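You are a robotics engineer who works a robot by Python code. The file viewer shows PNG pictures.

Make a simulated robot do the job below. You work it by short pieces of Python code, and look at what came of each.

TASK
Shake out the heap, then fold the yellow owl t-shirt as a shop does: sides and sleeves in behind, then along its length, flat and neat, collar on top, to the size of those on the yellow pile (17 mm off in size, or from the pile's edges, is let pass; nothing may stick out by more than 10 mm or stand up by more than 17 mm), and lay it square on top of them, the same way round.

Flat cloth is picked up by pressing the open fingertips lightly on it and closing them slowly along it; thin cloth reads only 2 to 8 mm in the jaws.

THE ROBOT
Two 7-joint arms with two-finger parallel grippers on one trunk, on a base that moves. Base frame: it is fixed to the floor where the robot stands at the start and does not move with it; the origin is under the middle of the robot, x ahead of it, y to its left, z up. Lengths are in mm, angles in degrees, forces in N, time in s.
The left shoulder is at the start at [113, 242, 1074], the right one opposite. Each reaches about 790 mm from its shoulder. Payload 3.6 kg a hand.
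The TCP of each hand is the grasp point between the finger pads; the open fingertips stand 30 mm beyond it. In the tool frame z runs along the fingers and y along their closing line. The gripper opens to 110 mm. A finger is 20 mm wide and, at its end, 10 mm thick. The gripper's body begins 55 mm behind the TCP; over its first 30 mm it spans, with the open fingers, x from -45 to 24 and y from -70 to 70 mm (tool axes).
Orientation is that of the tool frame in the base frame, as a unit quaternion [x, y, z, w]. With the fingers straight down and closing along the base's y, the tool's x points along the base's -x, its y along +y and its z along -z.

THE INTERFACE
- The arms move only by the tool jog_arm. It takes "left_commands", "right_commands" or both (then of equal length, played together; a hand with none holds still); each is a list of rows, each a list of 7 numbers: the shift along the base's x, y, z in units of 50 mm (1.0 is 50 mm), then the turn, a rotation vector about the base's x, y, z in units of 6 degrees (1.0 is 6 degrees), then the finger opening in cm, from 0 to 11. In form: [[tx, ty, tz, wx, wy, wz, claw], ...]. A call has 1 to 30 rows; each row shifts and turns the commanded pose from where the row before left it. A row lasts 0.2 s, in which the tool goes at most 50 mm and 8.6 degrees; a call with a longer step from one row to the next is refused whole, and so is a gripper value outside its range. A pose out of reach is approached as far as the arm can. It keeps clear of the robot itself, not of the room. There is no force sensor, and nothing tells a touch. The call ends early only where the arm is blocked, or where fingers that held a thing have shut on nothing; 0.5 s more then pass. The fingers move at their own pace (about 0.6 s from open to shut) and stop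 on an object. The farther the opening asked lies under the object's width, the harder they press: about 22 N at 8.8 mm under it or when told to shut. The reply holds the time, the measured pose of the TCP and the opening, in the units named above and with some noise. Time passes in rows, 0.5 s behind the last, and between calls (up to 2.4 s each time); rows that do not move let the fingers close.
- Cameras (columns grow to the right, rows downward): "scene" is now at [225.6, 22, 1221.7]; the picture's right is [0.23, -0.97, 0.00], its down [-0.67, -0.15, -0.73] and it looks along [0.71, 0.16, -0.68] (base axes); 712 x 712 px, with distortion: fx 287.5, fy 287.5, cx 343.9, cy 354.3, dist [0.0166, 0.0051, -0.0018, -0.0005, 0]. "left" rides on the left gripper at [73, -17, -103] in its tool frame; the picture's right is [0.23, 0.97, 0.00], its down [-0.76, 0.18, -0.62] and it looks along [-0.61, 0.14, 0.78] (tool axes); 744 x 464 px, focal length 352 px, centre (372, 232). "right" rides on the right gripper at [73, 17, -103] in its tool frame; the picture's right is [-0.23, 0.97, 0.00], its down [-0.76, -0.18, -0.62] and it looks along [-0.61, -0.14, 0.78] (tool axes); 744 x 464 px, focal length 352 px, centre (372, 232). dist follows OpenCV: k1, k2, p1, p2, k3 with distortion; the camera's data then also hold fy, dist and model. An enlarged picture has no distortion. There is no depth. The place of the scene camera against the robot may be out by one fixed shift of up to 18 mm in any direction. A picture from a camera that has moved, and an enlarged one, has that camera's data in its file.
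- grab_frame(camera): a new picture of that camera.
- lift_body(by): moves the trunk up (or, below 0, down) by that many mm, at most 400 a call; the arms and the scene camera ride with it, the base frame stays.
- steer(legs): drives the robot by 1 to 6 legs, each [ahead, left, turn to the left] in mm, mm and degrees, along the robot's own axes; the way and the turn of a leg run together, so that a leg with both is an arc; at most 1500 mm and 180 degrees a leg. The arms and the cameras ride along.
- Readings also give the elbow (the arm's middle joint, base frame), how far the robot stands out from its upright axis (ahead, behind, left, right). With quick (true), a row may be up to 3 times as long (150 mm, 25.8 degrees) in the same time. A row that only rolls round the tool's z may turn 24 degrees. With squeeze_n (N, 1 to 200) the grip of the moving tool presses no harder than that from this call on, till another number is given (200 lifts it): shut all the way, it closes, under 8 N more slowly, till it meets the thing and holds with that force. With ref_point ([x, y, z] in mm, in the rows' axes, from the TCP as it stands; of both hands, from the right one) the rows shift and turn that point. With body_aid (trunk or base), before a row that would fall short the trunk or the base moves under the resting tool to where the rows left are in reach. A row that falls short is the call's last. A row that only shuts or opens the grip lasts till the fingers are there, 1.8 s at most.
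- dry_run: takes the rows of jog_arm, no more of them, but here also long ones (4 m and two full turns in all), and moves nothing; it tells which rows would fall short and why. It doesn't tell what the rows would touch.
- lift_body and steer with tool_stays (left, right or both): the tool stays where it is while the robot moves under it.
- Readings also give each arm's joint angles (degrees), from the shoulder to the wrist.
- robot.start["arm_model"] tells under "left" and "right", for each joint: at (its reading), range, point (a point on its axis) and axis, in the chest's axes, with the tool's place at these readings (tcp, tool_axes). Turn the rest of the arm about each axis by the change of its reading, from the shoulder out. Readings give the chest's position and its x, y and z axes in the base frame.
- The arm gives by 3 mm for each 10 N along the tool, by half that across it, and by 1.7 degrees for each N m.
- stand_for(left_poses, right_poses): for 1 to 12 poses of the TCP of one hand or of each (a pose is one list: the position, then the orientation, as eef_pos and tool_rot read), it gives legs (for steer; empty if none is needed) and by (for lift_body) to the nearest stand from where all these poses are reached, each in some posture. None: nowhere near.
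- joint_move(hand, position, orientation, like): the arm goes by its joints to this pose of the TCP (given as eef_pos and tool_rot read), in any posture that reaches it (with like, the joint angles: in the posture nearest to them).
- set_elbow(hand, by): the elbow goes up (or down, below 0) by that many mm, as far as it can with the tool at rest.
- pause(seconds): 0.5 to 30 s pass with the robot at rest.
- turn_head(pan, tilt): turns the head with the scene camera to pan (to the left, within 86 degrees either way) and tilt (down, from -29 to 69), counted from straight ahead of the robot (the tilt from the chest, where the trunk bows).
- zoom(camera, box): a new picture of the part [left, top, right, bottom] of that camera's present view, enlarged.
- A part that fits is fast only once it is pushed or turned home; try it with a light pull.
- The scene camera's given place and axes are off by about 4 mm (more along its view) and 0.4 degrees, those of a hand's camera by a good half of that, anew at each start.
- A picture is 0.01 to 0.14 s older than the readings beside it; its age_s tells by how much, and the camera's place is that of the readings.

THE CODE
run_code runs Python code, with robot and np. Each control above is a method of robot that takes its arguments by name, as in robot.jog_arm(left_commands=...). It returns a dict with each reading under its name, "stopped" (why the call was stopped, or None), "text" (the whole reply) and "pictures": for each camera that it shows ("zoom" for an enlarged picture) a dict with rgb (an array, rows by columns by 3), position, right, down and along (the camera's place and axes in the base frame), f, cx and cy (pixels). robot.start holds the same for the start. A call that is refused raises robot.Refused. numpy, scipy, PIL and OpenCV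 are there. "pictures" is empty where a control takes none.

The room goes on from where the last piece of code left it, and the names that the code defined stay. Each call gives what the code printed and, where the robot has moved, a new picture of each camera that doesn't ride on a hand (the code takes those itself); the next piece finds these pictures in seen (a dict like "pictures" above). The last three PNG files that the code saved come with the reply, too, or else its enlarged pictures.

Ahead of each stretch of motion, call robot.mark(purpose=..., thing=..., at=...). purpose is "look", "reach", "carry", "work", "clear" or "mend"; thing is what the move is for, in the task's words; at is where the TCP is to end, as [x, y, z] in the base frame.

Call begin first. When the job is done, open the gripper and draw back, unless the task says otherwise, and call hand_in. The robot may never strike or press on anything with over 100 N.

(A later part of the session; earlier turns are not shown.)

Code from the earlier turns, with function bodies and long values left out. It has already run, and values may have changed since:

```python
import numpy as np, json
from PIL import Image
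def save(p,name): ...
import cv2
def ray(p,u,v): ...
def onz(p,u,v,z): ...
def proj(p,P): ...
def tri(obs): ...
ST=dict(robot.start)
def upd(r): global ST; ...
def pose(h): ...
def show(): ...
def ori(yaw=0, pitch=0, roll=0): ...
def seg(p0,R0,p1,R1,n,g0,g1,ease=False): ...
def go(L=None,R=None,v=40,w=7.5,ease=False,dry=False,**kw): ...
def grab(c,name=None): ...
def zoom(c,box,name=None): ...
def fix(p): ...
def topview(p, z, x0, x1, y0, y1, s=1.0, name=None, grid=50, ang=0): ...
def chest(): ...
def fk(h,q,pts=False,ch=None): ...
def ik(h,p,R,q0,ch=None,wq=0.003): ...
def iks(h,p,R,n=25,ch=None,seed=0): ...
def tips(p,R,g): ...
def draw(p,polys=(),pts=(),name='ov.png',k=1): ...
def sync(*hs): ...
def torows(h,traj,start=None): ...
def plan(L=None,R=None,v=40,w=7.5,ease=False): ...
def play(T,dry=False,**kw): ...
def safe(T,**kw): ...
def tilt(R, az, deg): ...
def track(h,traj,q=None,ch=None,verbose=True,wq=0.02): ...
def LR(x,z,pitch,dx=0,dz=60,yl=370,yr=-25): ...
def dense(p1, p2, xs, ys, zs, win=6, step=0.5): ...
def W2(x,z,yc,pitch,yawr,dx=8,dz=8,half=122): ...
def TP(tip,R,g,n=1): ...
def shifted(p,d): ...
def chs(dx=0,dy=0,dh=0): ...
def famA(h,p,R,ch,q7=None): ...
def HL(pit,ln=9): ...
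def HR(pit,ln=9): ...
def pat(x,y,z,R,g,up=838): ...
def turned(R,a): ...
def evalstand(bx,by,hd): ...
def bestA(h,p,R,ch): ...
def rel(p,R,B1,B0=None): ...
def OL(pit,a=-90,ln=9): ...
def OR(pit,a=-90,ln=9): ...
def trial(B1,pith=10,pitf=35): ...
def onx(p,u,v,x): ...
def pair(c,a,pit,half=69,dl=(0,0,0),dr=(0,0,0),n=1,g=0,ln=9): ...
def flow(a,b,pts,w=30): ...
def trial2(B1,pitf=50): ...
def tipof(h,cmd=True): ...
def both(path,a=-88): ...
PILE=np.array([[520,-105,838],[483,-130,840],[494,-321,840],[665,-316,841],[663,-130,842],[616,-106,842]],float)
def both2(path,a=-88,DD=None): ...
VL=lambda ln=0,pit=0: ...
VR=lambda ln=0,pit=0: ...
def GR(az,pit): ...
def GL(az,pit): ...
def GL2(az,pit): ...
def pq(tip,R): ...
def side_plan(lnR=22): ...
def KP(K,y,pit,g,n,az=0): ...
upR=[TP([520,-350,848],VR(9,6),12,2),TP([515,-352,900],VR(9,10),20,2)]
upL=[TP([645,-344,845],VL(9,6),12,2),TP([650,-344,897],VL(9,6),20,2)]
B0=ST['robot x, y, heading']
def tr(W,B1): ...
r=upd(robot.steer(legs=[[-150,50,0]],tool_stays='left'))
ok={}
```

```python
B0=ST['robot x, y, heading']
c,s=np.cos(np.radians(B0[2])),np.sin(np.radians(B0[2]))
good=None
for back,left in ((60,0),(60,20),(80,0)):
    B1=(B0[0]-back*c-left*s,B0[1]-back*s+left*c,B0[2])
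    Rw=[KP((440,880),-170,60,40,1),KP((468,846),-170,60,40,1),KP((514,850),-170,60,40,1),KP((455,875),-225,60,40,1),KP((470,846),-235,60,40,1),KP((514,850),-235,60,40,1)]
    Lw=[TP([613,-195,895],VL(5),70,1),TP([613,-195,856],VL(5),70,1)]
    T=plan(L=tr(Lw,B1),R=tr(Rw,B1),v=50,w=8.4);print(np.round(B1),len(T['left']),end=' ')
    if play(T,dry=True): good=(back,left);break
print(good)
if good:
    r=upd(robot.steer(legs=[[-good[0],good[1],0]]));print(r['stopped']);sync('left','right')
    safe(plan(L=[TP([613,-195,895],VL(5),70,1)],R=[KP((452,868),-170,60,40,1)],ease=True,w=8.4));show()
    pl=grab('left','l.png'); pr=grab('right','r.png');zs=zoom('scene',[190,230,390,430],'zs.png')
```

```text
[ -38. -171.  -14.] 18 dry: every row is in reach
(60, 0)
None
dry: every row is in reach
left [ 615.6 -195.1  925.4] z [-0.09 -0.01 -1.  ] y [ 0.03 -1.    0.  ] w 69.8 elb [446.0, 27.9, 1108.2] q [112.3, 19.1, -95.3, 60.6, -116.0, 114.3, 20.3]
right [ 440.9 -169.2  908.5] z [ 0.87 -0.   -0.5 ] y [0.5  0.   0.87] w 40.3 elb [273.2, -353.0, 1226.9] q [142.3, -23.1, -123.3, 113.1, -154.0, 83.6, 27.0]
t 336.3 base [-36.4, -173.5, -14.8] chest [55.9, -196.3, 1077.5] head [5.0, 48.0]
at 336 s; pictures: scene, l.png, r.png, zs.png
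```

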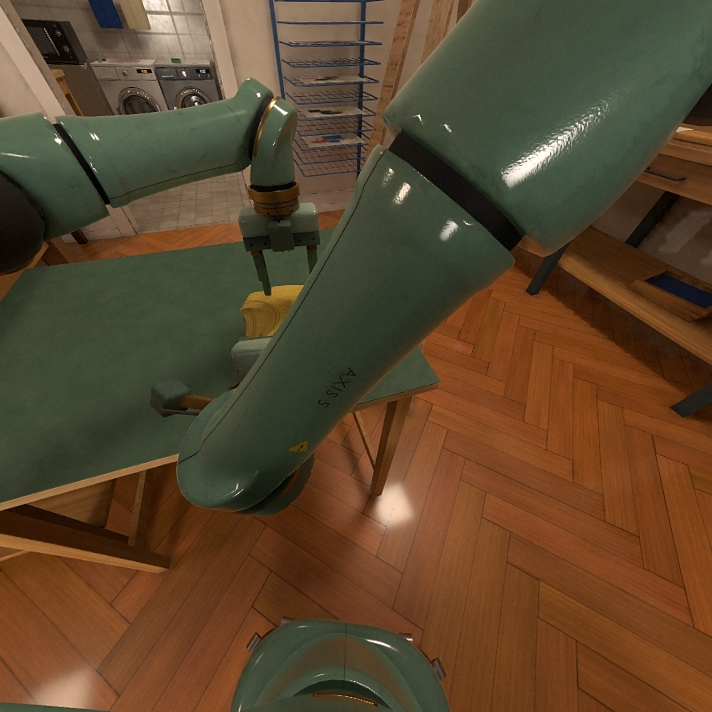

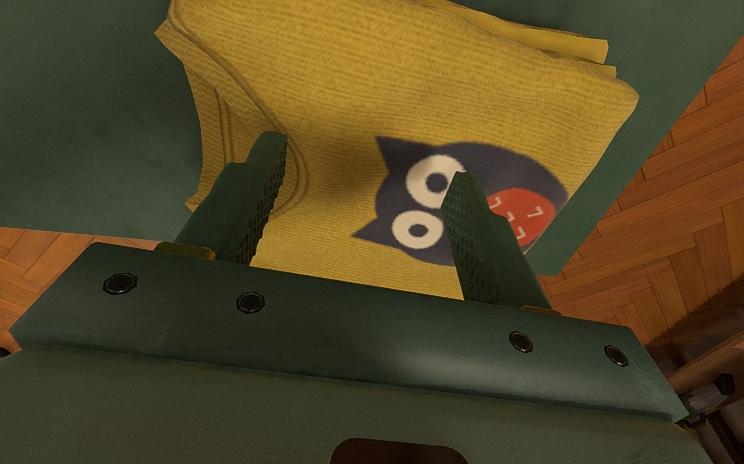

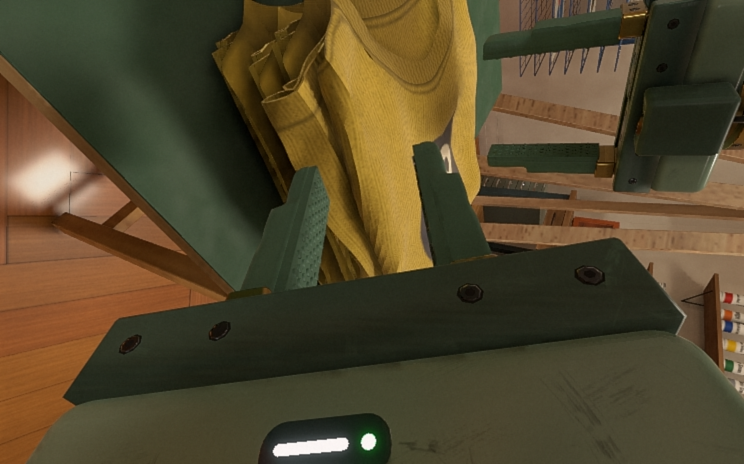

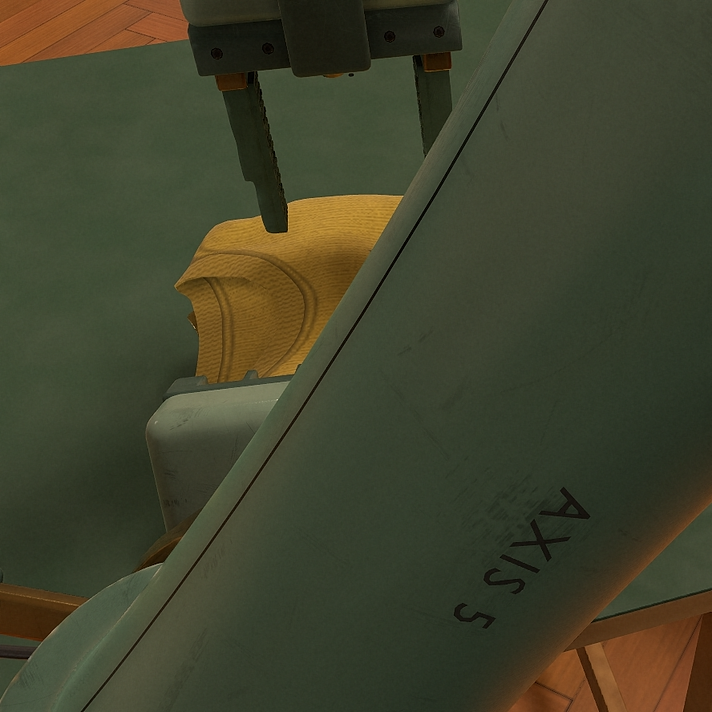

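```python
zr=zoom('right',[190,0,520,290],'zr.png');zrH0=zr
print(zr['position'])
pts=[[x,-170,z] for x,z in((452,868),(468,846),(485,849),(514,850))]
draw(zr,polys=[PILE]+list(tips(*pose('right'),40)),pts=pts,name='ov.png')
```

```text
[361.2 -96.5 974.7]
at 336 s; pictures: zr.png, ov.png
```

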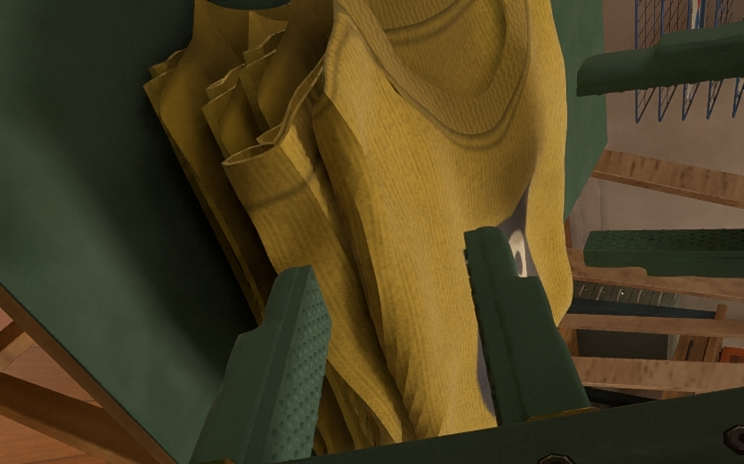

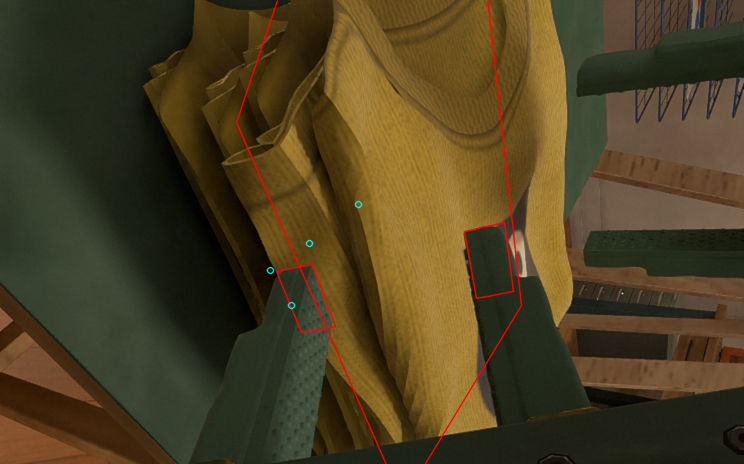

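```python
robot.mark(purpose='work',thing='near side flap of the yellow owl t-shirt: draw it in under the top half',at=[503,-170,891])
Lw=[TP([613,-195,856],VL(5),70,4),None,None,None]
Rw=[KP((468,849),-170,60,40,4),KP((480,848),-170,60,40,2),KP((497,849.5),-170,60,40,4),KP((497,849.5),-170,60,40,1)]
safe(plan(L=Lw,R=Rw));show()
pl=grab('left','l.png'); pr=grab('right');zr=zoom('right',[170,0,520,290],'zr.png')
```

```text
dry: every row is in reach
left [ 615.7 -194.4  886. ] z [-0.09 -0.01 -1.  ] y [ 0.03 -1.    0.  ] w 69.8 elb [448.1, 30.1, 1085.1] q [108.1, 19.5, -95.0, 61.4, -116.9, 110.1, 22.7]
right [ 484.4 -169.4  891.1] z [ 0.87 -0.   -0.5 ] y [0.5  0.   0.87] w 40.0 elb [292.8, -369.1, 1195.1] q [134.6, -21.3, -126.2, 104.3, -157.0, 80.4, 21.6]
t 338.6 base [-36.4, -173.5, -14.8] chest [55.8, -196.1, 1076.8] head [5.0, 48.0]
at 339 s; pictures: scene, l.png, zr.png
```

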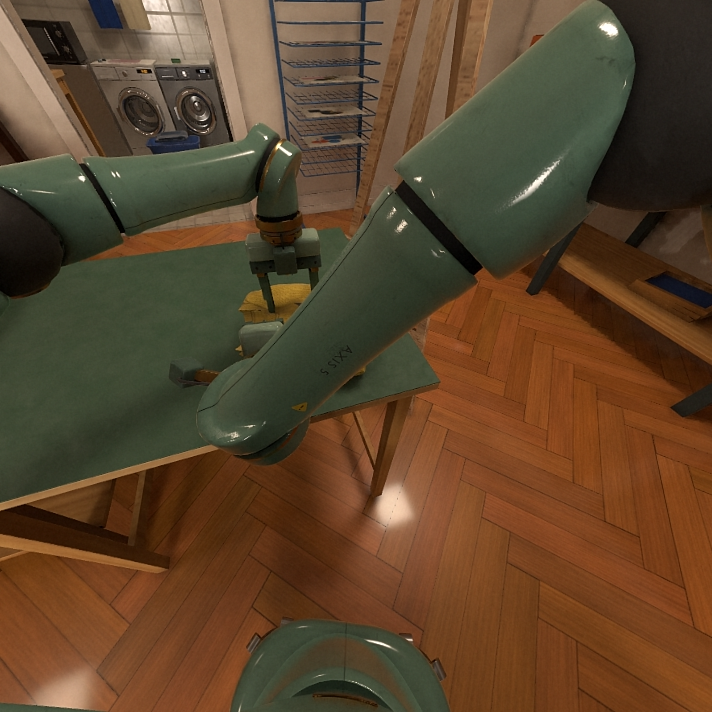

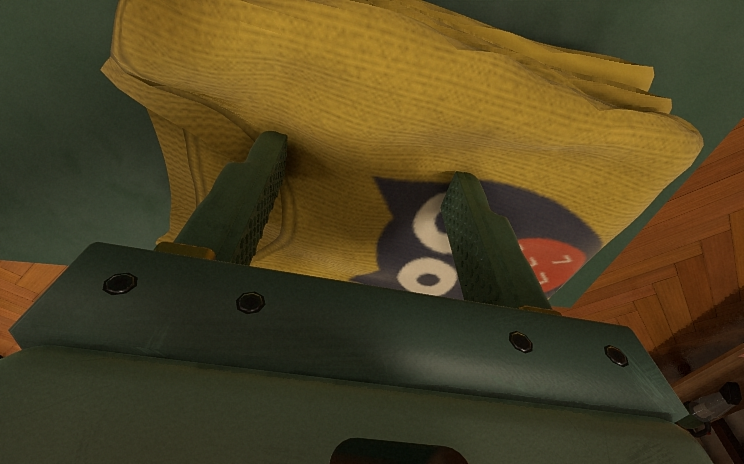

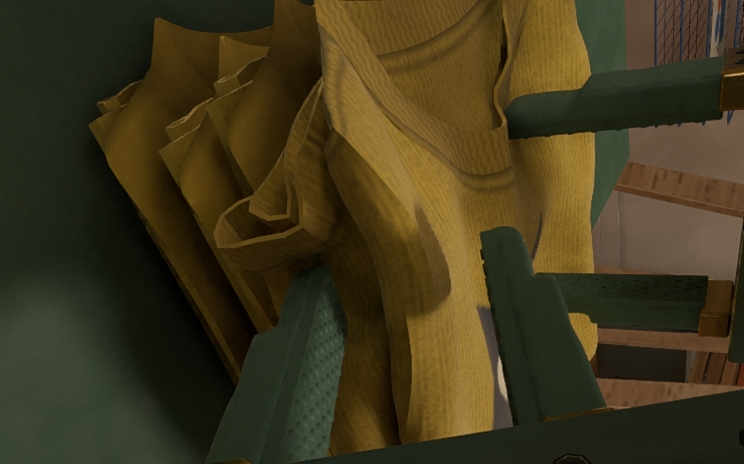

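```python
Rw=[KP((514,849.5),-170,60,40,5),KP((514,849.5),-170,60,40,1)]
safe(plan(R=Rw));show()
pr=grab('right','r.png');zr=zoom('right',[170,0,520,290],'zr.png')
```

```text
dry: every row is in reach
left [ 615.5 -194.4  886. ] z [-0.09 -0.01 -1.  ] y [ 0.03 -1.    0.  ] w 69.8 elb [448.1, 30.1, 1085.1] q [108.1, 19.5, -94.9, 61.5, -116.9, 110.0, 22.8]
right [ 501.6 -169.5  890.7] z [ 0.87 -0.   -0.5 ] y [0.5  0.   0.87] w 40.0 elb [297.1, -372.1, 1189.0] q [133.1, -20.8, -126.9, 100.9, -156.5, 78.0, 20.0]
t 340.1 base [-36.4, -173.5, -14.8] chest [55.7, -196.0, 1076.9] head [5.0, 48.0]
at 340 s; pictures: scene, r.png, zr.png
```

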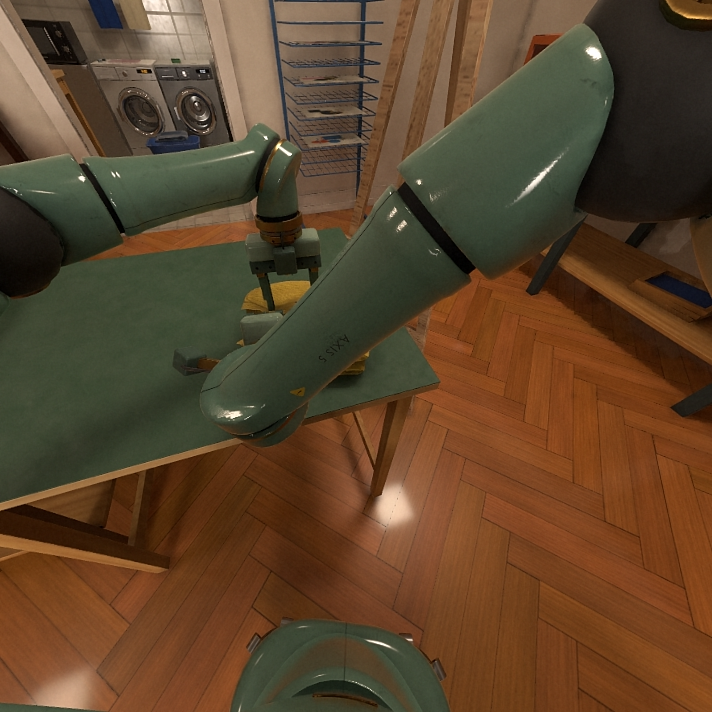

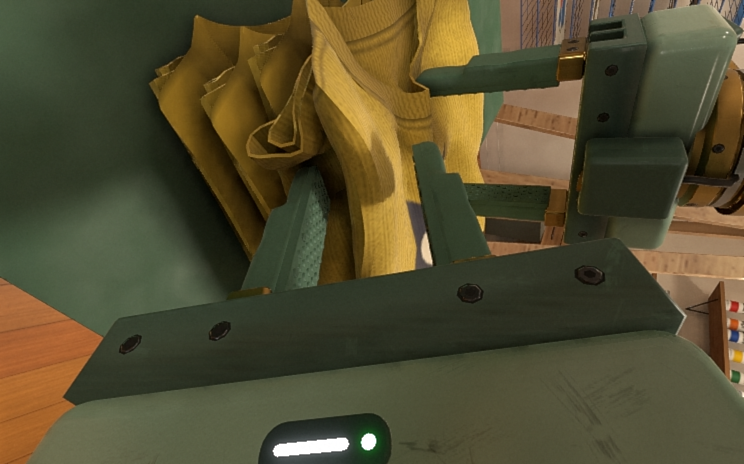

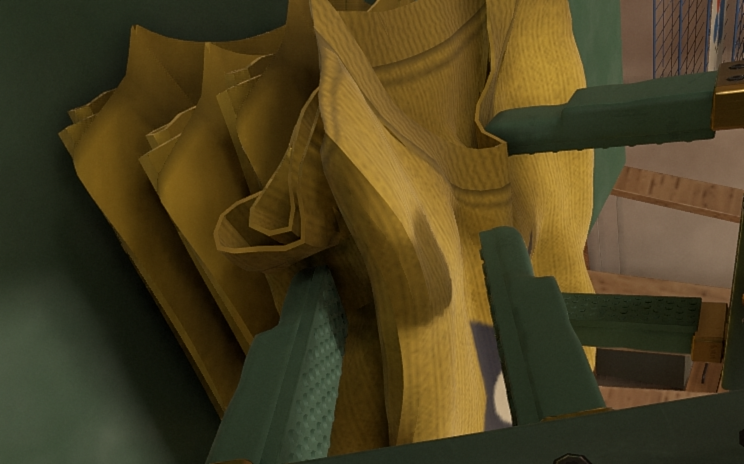

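```python
pl2=grab('left','l.png');zs=zoom('scene',[220,260,380,400],'zs.png');zr2=zoom('right',[240,0,500,170],'zr.png')
```

```text
at 340 s; pictures: l.png, zs.png, zr.png
```

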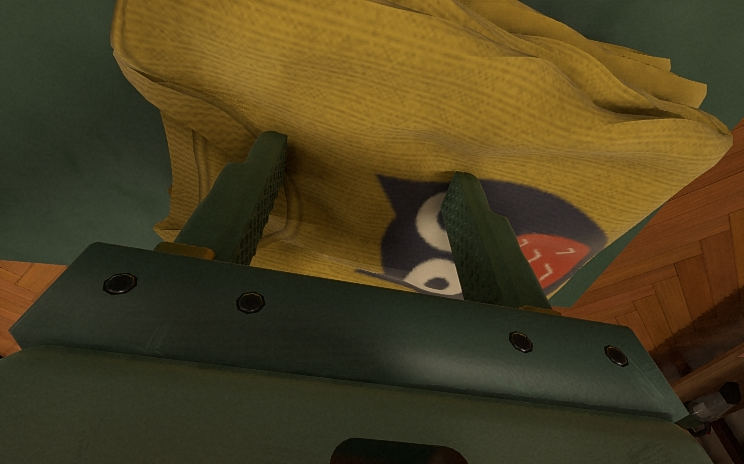

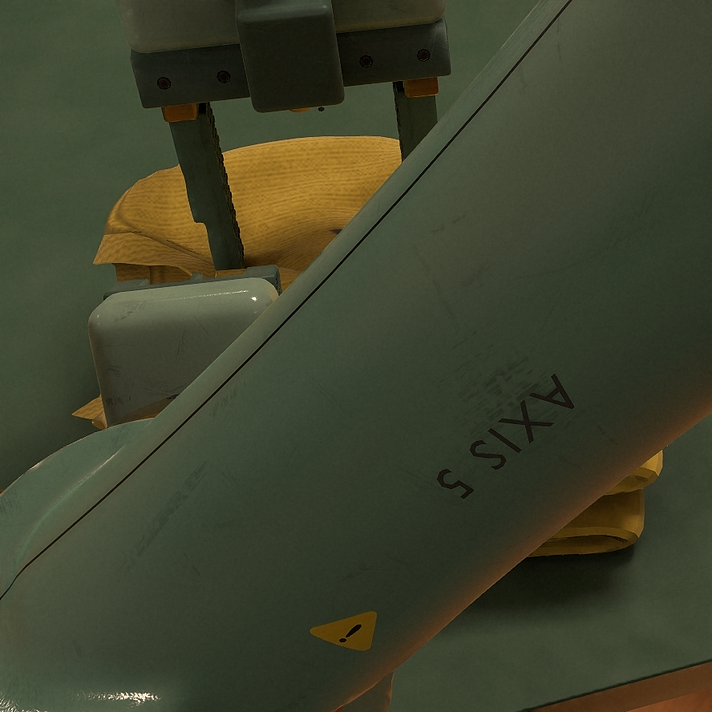

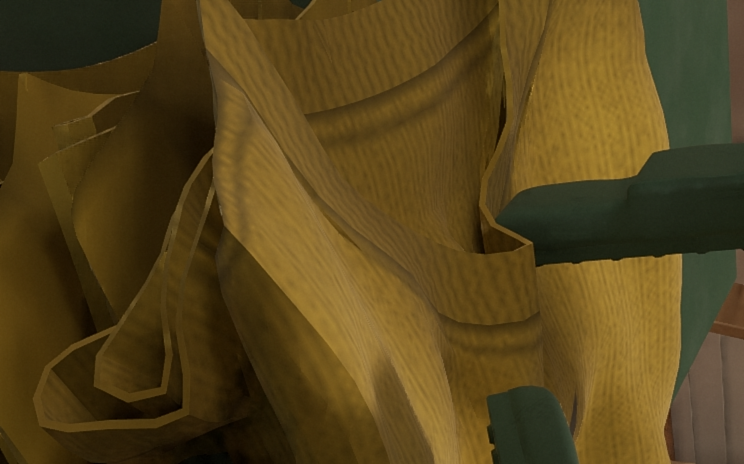

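```python
p0=shifted(pl,np.array([0,-0.7,39.4]))
for nm,z,a,b,c in (('tip f',853,(153,33),(101,68),(112,48)),('fold f',858,(637,97),(703,140),(732,137)),('tip n',850,(186,205),(157,236),(155,233)),('pile f',838,(616,68),(671,100),(706,87))):
    print(nm,onz(p0,*a,z).round(),onz(pl,*b,z).round(),onz(pl2,*c,z).round())
save(pl,'a.png');save(pl2,'b.png')
```

```text
tip f [631. -92. 853.] [629. -91. 853.] [637. -96. 853.]
fold f [ 664. -310.  858.] [ 664. -314.  858.] [ 668. -324.  858.]
tip n [529. -95. 850.] [540. -96. 850.] [542. -95. 850.]
pile f [ 669. -306.  838.] [ 670. -308.  838.] [ 678. -317.  838.]
at 340 s; pictures: a.png, b.png
```

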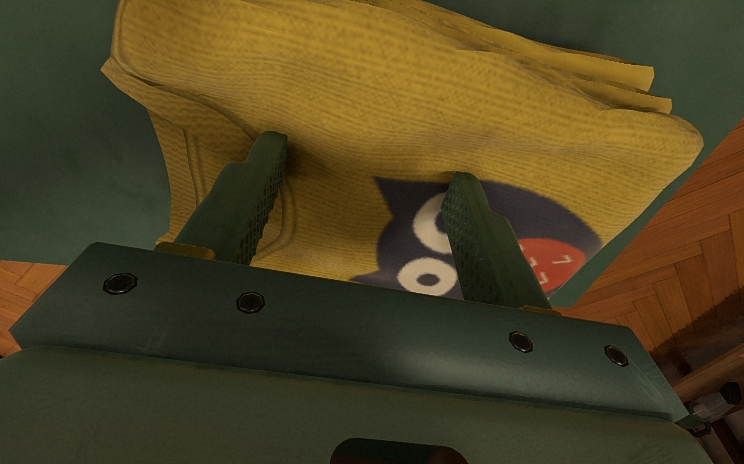

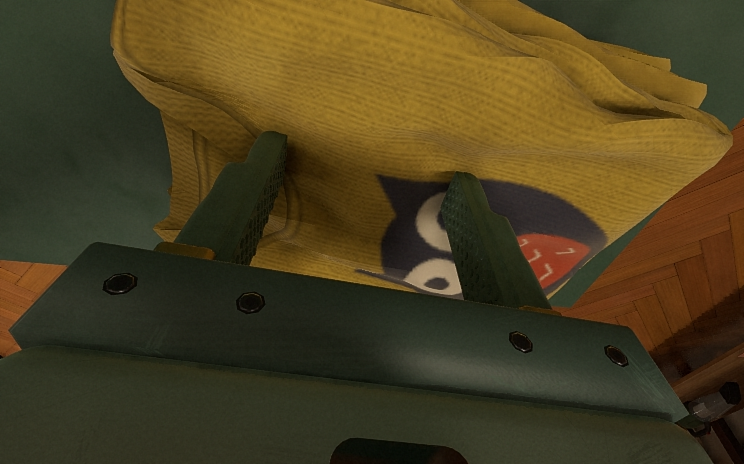

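```python
zrS=zr
robot.mark(purpose='mend',thing='top shirts of the yellow pile, slid by the stroke',at=[485,-170,891])
Rw=[KP((497,849.5),-170,60,40,6),KP((497,849.5),-170,60,40,1)]
safe(plan(R=Rw));show()
pl3=grab('left','l.png');pr=grab('right');zr=zoom('right',[170,0,520,290],'zr.png')
```

```text
dry: every row is in reach
left [ 615.8 -194.4  885.8] z [-0.09 -0.01 -1.  ] y [ 0.03 -1.    0.  ] w 69.8 elb [448.1, 30.1, 1085.1] q [108.1, 19.5, -94.9, 61.5, -116.9, 110.1, 22.8]
right [ 485.9 -169.8  890.5] z [ 0.87 -0.   -0.5 ] y [0.5  0.   0.87] w 40.3 elb [294.1, -369.0, 1194.1] q [134.3, -21.3, -126.4, 104.1, -157.3, 80.5, 21.6]
t 341.9 base [-36.4, -173.5, -14.8] chest [56.1, -196.1, 1076.8] head [5.0, 48.0]
at 342 s; pictures: scene, l.png, zr.png
```

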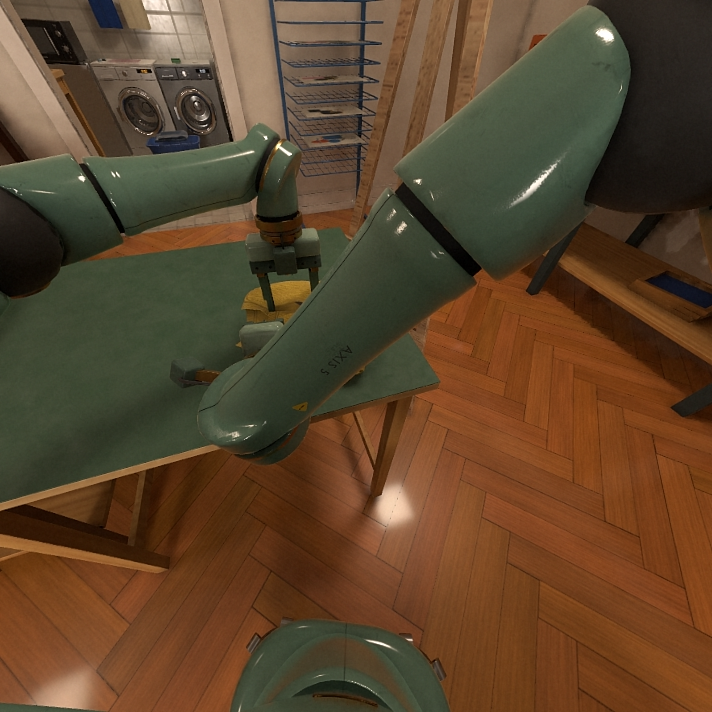

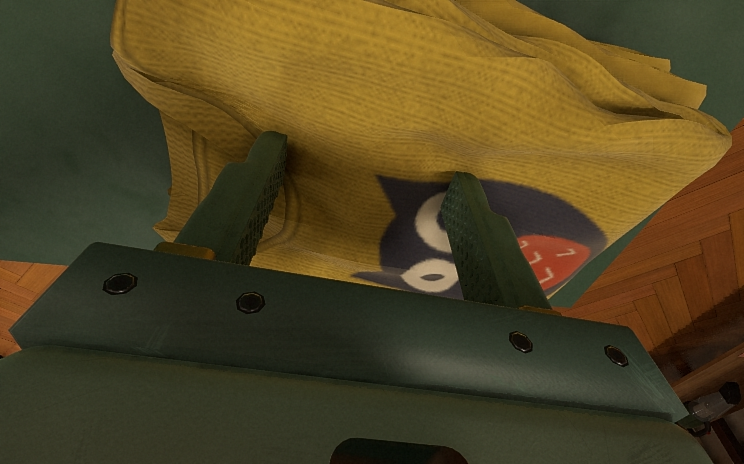

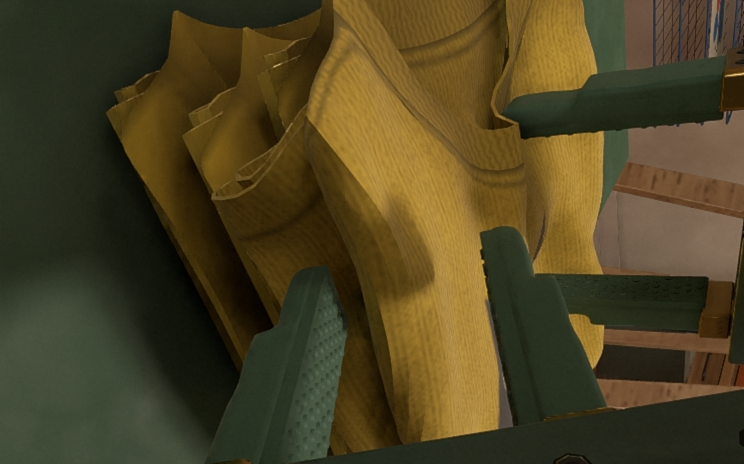

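```python
robot.mark(purpose='clear',thing='yellow owl t-shirt and pile',at=[440,-190,905])
Rw=[KP((478,852),-170,60,40,3),KP((455,866),-170,60,40,3)]
Lw=[TP([613,-195,885],VL(5),70,3),TP([640,-197,905],VL(5),70,3)]
safe(plan(L=Lw,R=Rw));prI=grab('right','r.png');zrI=zoom('right',[190,0,520,290],'zr.png');plI0=grab('left')
robot.mark(purpose='mend',thing='yellow pile: far side, to push it home',at=[722,-205,915])
safe(plan(L=[TP([720,-205,885],VL(3),100,4)]));show()
plI=grab('left','l.png')
```

```text
dry: every row is in reach
dry: left hand would fall short: row 2, 3, 4 (row 2: the arm is stretched; short by 4.0 mm and 0.0 degrees; the last pose is in reach with the trunk moved by -150.0 mm; with body_aid the robot looks for a place from which the rows are in reach)
Traceback (most recent call last):
  File "code167", line 6, in <module>
    safe(plan(L=[TP([720,-205,885],VL(3),100,4)]));show()
    ~~~~^^^^^^^^^^^^^^^^^^^^^^^^^^^^^^^^^^^^^^^^^^
  File "code14", line 42, in safe
    if not play(T,dry=True): raise RuntimeError('dry run falls short')
                             ^^^^^^^^^^^^^^^^^^^^^^^^^^^^^^^^^^^^^^^^^
RuntimeError: dry run falls short
at 344 s; pictures: scene, r.png, zr.png
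```

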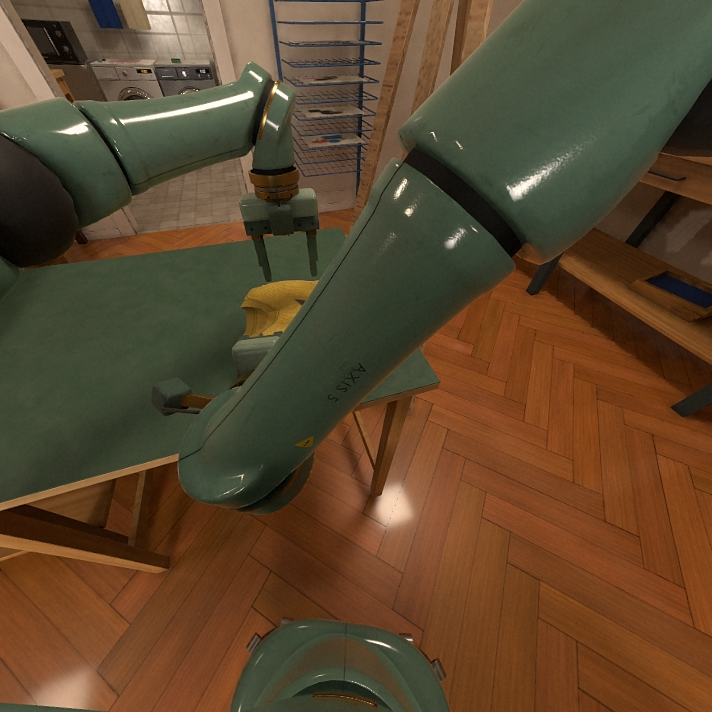

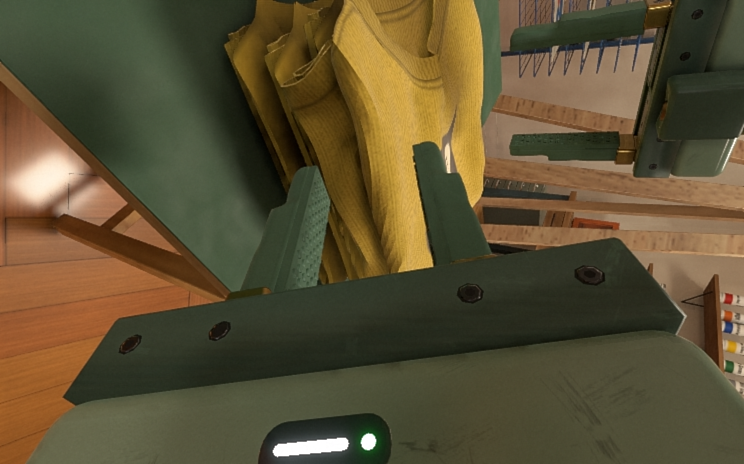

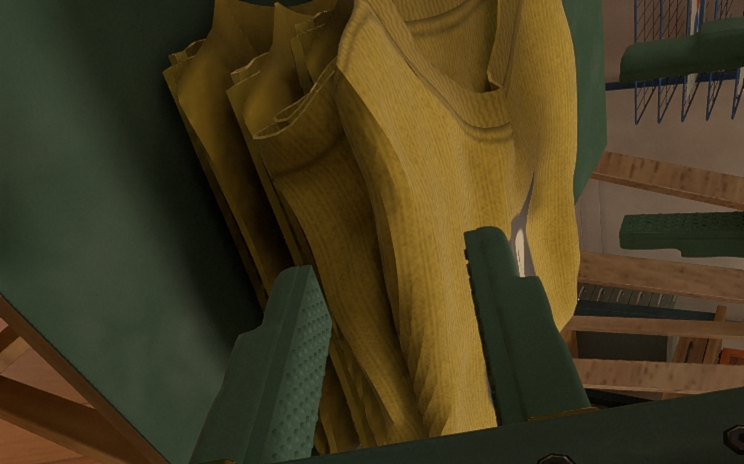

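```python
for nm,z,a,b in (('bottom',800,(145,87),(164,71)),('second',820,(204,110),(226,91)),('top',840,(238,72),(291,38))):
    print(nm,onz(zrH0,*a,z).round(),onz(zrI,*b,z).round())
print('H corner',onz(zrH0,223,161,840).round(),onz(zrI,254,136,843).round())
a=cv2.resize(zrH0['rgb'][0:230,120:420],None,fx=2.4,fy=2.4,interpolation=cv2.INTER_CUBIC);b=cv2.resize(zrI['rgb'][0:230,120:420],None,fx=2.4,fy=2.4,interpolation=cv2.INTER_CUBIC)
Image.fromarray(np.clip(np.hstack([a,b])*1.5,0,255).astype(np.uint8)).save('cmp.png');save(plI0,'l.png')
```

```text
bottom [ 488. -118.  800.] [ 499. -117.  800.]
second [ 490. -128.  820.] [ 503. -126.  820.]
top [ 491. -119.  840.] [ 518. -117.  840.]
H corner [ 473. -137.  840.] [ 486. -135.  843.]
at 344 s; pictures: cmp.png, l.png
```

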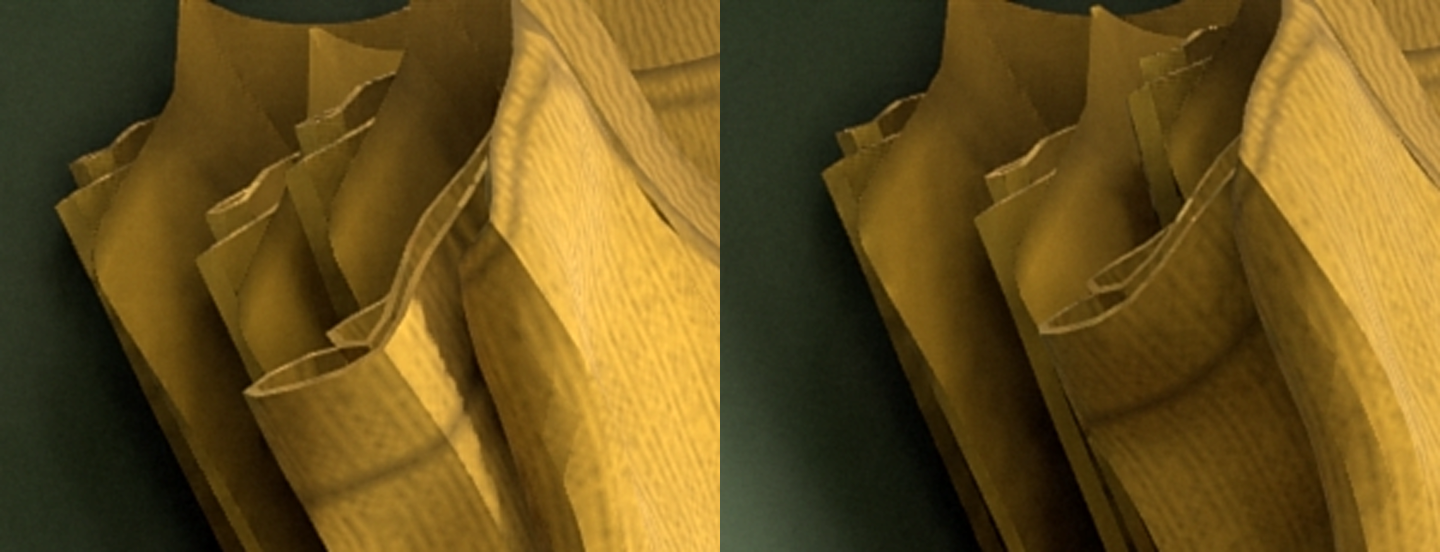

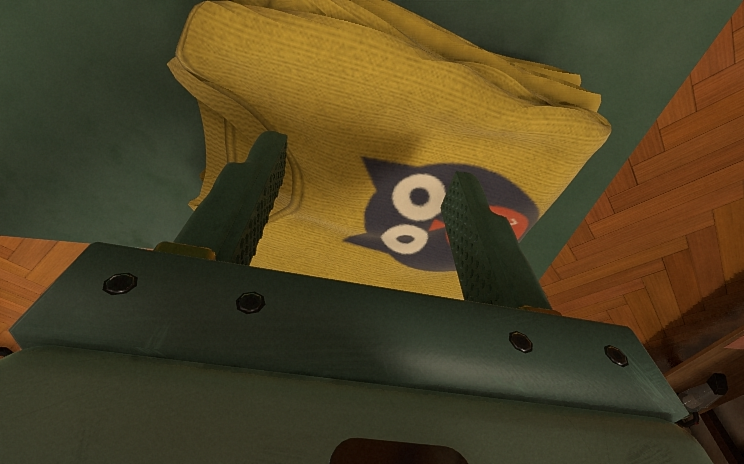

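```python
T=plan(R=[TP([450,-300,895],VR(6,10),100,1)],ease=True,w=8.4);print(len(T['right']))
safe(T)
r=upd(robot.steer(legs=[[112,0,0]],tool_stays='right'));print(r['stopped'],r['text'][-60:]);sync('left','right');show()
plJ=grab('left','l.png'); prJ=grab('right','r.png');zsJ=zoom('scene',[170,260,400,490],'zs.png')
```

```text
17
dry: every row is in reach
None 001], [0.2553, -0.0674, 0.9645]]
head pan, tilt: [5.0, 48.0]
left [ 751.6 -226.7  935.7] z [-0.09 -0.01 -1.  ] y [ 0.03 -1.    0.  ] w 69.8 elb [554.2, -31.0, 1112.9] q [113.7, 13.6, -97.6, 47.3, -115.0, 116.2, 11.4]
right [ 447.3 -305.7  924.8] z [ 0.1   0.18 -0.98] y [ 0.03 -0.98 -0.17] w 101.1 elb [384.9, -625.0, 1127.1] q [116.1, 21.8, -92.1, 124.2, -112.4, 90.0, 60.2]
t 351.1 base [72.4, -201.1, -14.8] chest [165.6, -225.1, 1076.6] head [5.0, 48.0]
at 351 s; pictures: scene, l.png, r.png, zs.png
```

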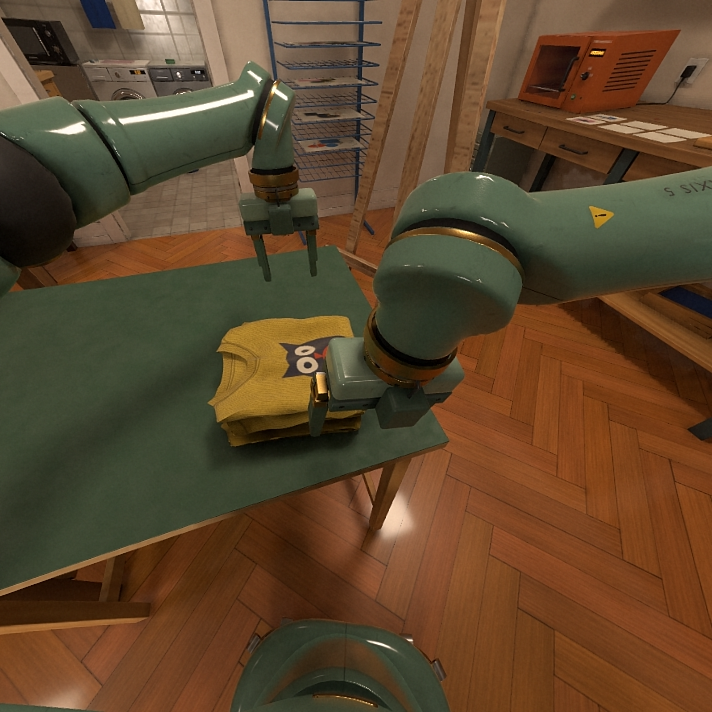

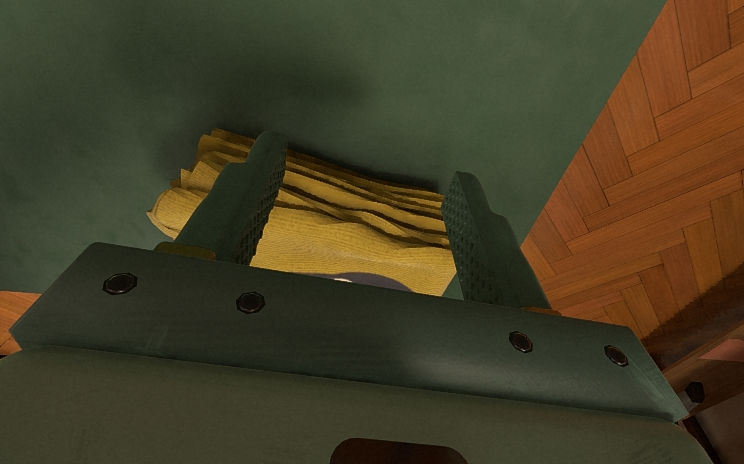

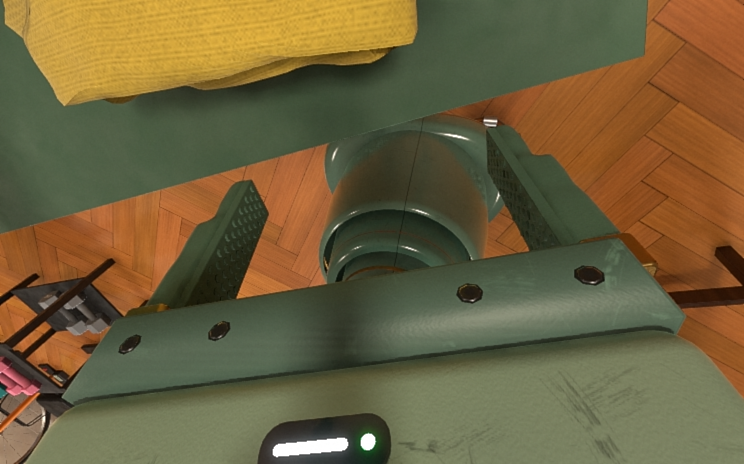

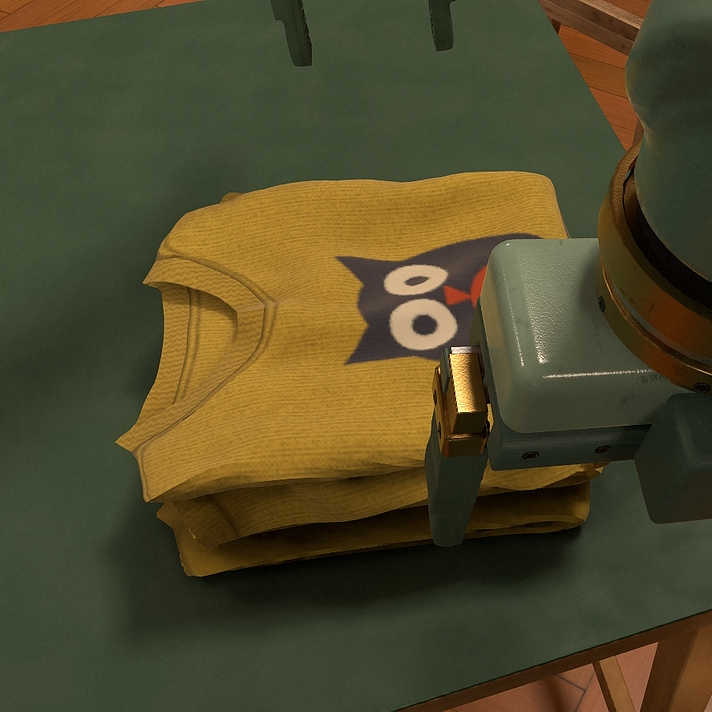

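```python
zl=zoom('left',[130,100,490,320],'zl.png');zlJ=zl
Z=fix(zsJ)
print(plJ['position'])
for z in (855,865): print('R',z,[onz(prJ,u,v,z).round()[:2].tolist() for u,v in((5,25),(66,106),(120,103),(205,90),(300,66),(370,63),(413,42),(416,0))])
print('bottom near',[onz(Z,u,v,795).round()[:2].tolist() for u,v in((190,576),(400,548),(583,524))])
print('tip n',tri([(Z,115,442),(prJ,4,22)]),'sh n',tri([(Z,147,502),(prJ,66,106)]))
print('tip f',tri([(Z,143,282),(plJ,147,213)]))
```

```text
[ 833.2 -207.9 1032.6]
R 855 [[542.0, -107.0], [499.0, -113.0], [494.0, -151.0], [492.0, -209.0], [494.0, -265.0], [490.0, -299.0], [495.0, -320.0], [510.0, -323.0]]
R 865 [[540.0, -120.0], [499.0, -126.0], [495.0, -162.0], [493.0, -216.0], [495.0, -269.0], [491.0, -302.0], [496.0, -321.0], [510.0, -324.0]]
bottom near [[499.0, -118.0], [496.0, -219.0], [493.0, -310.0]]
tip n (array([545.4, -95.1, 846. ]), [0.7, 0.7]) sh n (array([ 499.8, -120.3,  862.2]), [1.3, 1.3])
tip f (array([643.2, -97.4, 852.7]), [0.7, 0.7])
at 351 s; pictures: zl.png
```

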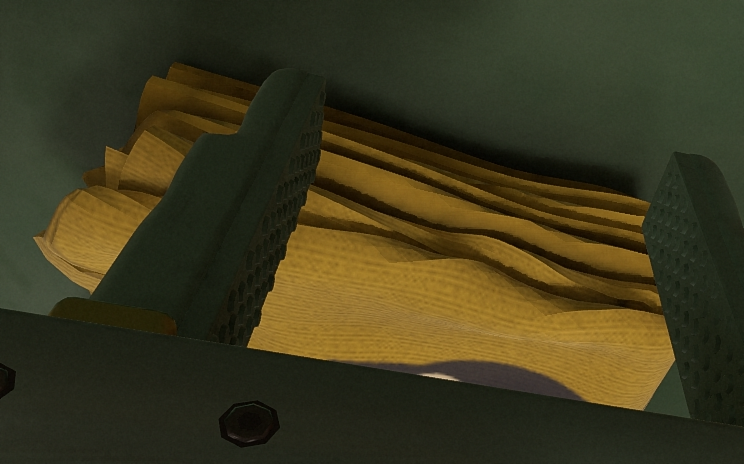

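```python
for nm,z,P in (('bottom',795,((173,63),(400,125),(560,172),(645,198))),('second',815,((152,76),(330,122),(450,168),(640,222))),('second b',818,((152,76),(330,130),(450,178),(640,231))),('top',836,((152,112),(330,153),(450,192),(640,255))),('H',849,((145,131),(330,190),(420,225),(490,237),(640,290))),('C',867,((80,190),(300,226),(380,234),(470,262),(560,298),(660,312)))):
    print(nm,[onz(zl,u,v,z).round()[:2].tolist() for u,v in P])
for z in (865,875,885): print('Z',z,[onz(Z,u,v,z).round()[:2].tolist() for u,v in((187,213),(226,193),(300,182),(400,182),(470,172),(545,175))])
```

```text
bottom [[684.0, -123.0], [681.0, -205.0], [677.0, -270.0], [674.0, -307.0]]
second [[690.0, -123.0], [688.0, -182.0], [681.0, -226.0], [676.0, -301.0]]
second b [[692.0, -124.0], [687.0, -182.0], [679.0, -226.0], [674.0, -301.0]]
top [[691.0, -131.0], [691.0, -185.0], [686.0, -226.0], [677.0, -298.0]]
H [[693.0, -133.0], [686.0, -188.0], [680.0, -218.0], [681.0, -241.0], [672.0, -298.0]]
C [[681.0, -121.0], [685.0, -183.0], [688.0, -206.0], [685.0, -235.0], [677.0, -266.0], [680.0, -300.0]]
Z 865 [[680.0, -121.0], [694.0, -142.0], [696.0, -183.0], [686.0, -240.0], [688.0, -281.0], [678.0, -323.0]]
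Z 875 [[669.0, -125.0], [682.0, -145.0], [684.0, -185.0], [674.0, -240.0], [676.0, -280.0], [666.0, -321.0]]
Z 885 [[657.0, -129.0], [670.0, -148.0], [672.0, -187.0], [663.0, -240.0], [664.0, -279.0], [655.0, -319.0]]
at 351 s; pictures: none, as the robot has not moved
```

```python
zs2=zoom('scene',[200,385,290,455],'zs2.png');Z2=fix(zs2)
zs3=zoom('scene',[205,300,295,370],'zs3.png');Z3=fix(zs3)
zr=zoom('right',[0,0,260,160],'zr.png')
```

```text
at 351 s; pictures: zs2.png, zs3.png, zr.png
```

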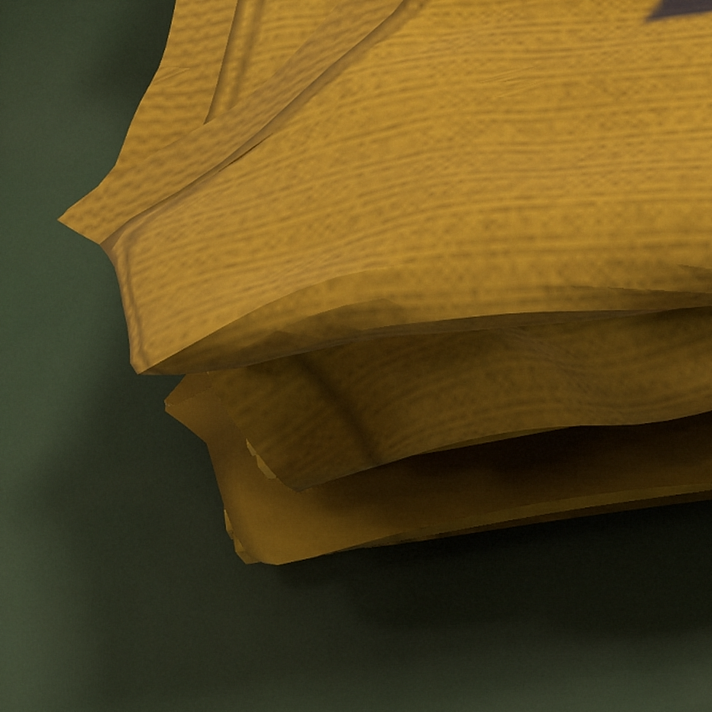

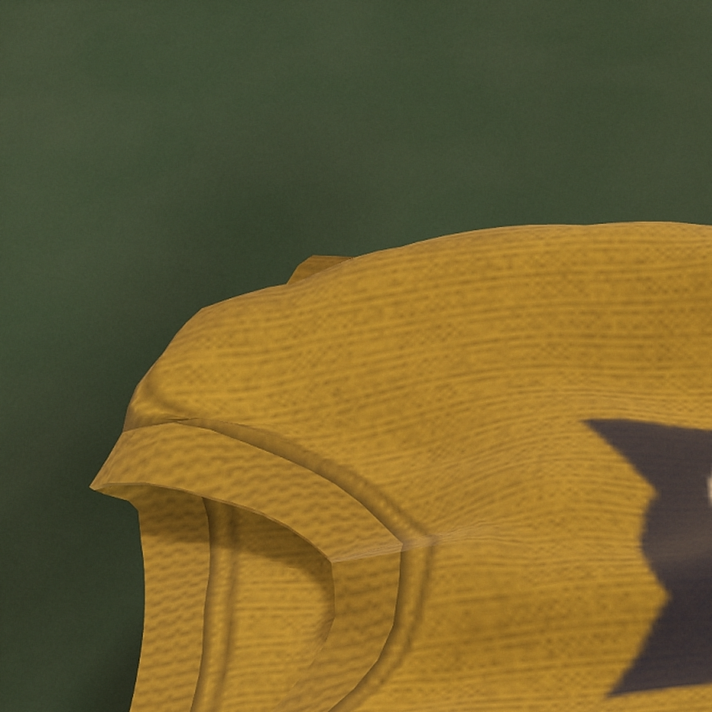

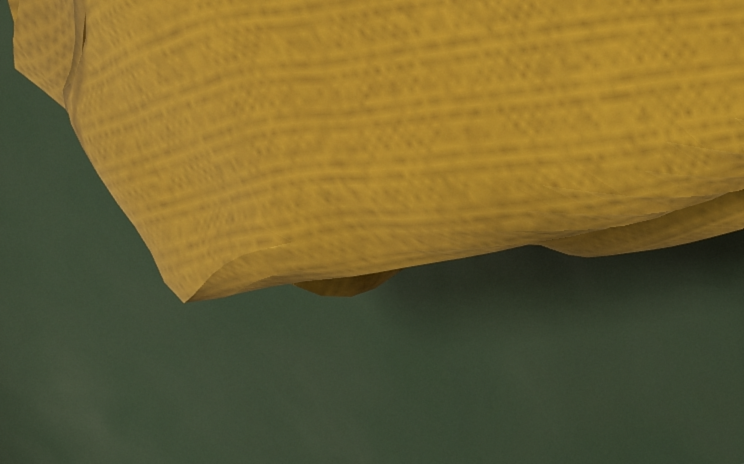

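```python
print('lip',tri([(Z2,298,491),(zr,335,296)]),tri([(Z2,298,491),(zrI,254,138)]),tri([(zr,335,296),(zrI,254,138)]))
print('H far',tri([(Z3,312,256),(zlJ,145,131)]),'C far sh',tri([(Z3,203,308),(zlJ,80,190)]))
print('C near sh',tri([(Z2,137,373),(zr,186,302)]),tri([(Z2,137,373),(zrI,338,62)]))
print('bottom corner',tri([(Z2,246,563),(zrI,164,71)]))
print('neck ridge',tri([(Z3,333,562),(zrI,497,89)]),tri([(Z3,432,540),(zrI,510,137)]))
print('H mid',tri([(Z2,640,425),(zr,590,257)]))
```

```text
lip (array([ 490.7, -137.4,  840.4]), [3.7, 3.7]) (array([ 490.6, -138. ,  836.3]), [1.2, 1.2]) (array([ 491.3, -135.6,  840.1]), [2.5, 2.5])
H far (array([ 701.3, -139.5,  859.1]), [2.1, 2.1]) C far sh (array([ 679.9, -120.8,  865.4]), [0.5, 0.5])
C near sh (array([ 500.1, -119.7,  862.1]), [1.3, 1.3]) (array([ 496. , -122. ,  871.5]), [0.6, 0.6])
bottom corner (array([ 498.8, -117.7,  798.1]), [1.6, 1.6])
neck ridge (array([ 591.3, -156.3,  874.2]), [1.2, 1.2]) (array([ 590.7, -175.4,  877.7]), [1.0, 1.0])
H mid (array([ 490.5, -197.4,  839. ]), [0.0, 0.0])
at 351 s; pictures: none, as the robot has not moved
```

```python
robot.mark(purpose='mend',thing='yellow pile: push it home from the far side',at=[683,-215,826])
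RLp=OL(0,-90,3)
T=plan(L=[TP([722,-217,860],RLp,100,3),TP([712,-215,797],RLp,100,4),TP([700,-215,796],RLp,100,2),TP([682,-215,796],RLp,100,7),TP([682,-215,796],RLp,100,1)])
safe(T);show()
pl=grab('left','l.png'); pr=grab('right','r.png');zs=zoom('scene',[170,260,400,490],'zs.png')
```

```text
dry: every row is in reach
left [ 684.  -215.   825.8] z [-0.05  0.   -1.  ] y [-0. -1.  0.] w 99.8 elb [556.1, 37.9, 1051.0] q [101.8, 26.3, -94.8, 78.7, -120.6, 101.6, 35.4]
right [ 447.5 -305.6  924.6] z [ 0.1   0.18 -0.98] y [ 0.03 -0.98 -0.17] w 101.1 elb [384.9, -625.0, 1127.1] q [116.1, 21.8, -92.1, 124.2, -112.4, 90.0, 60.2]
t 354.6 base [72.2, -201.1, -14.8] chest [165.7, -225.0, 1076.6] head [5.0, 48.0]
at 355 s; pictures: scene, l.png, r.png, zs.png
```

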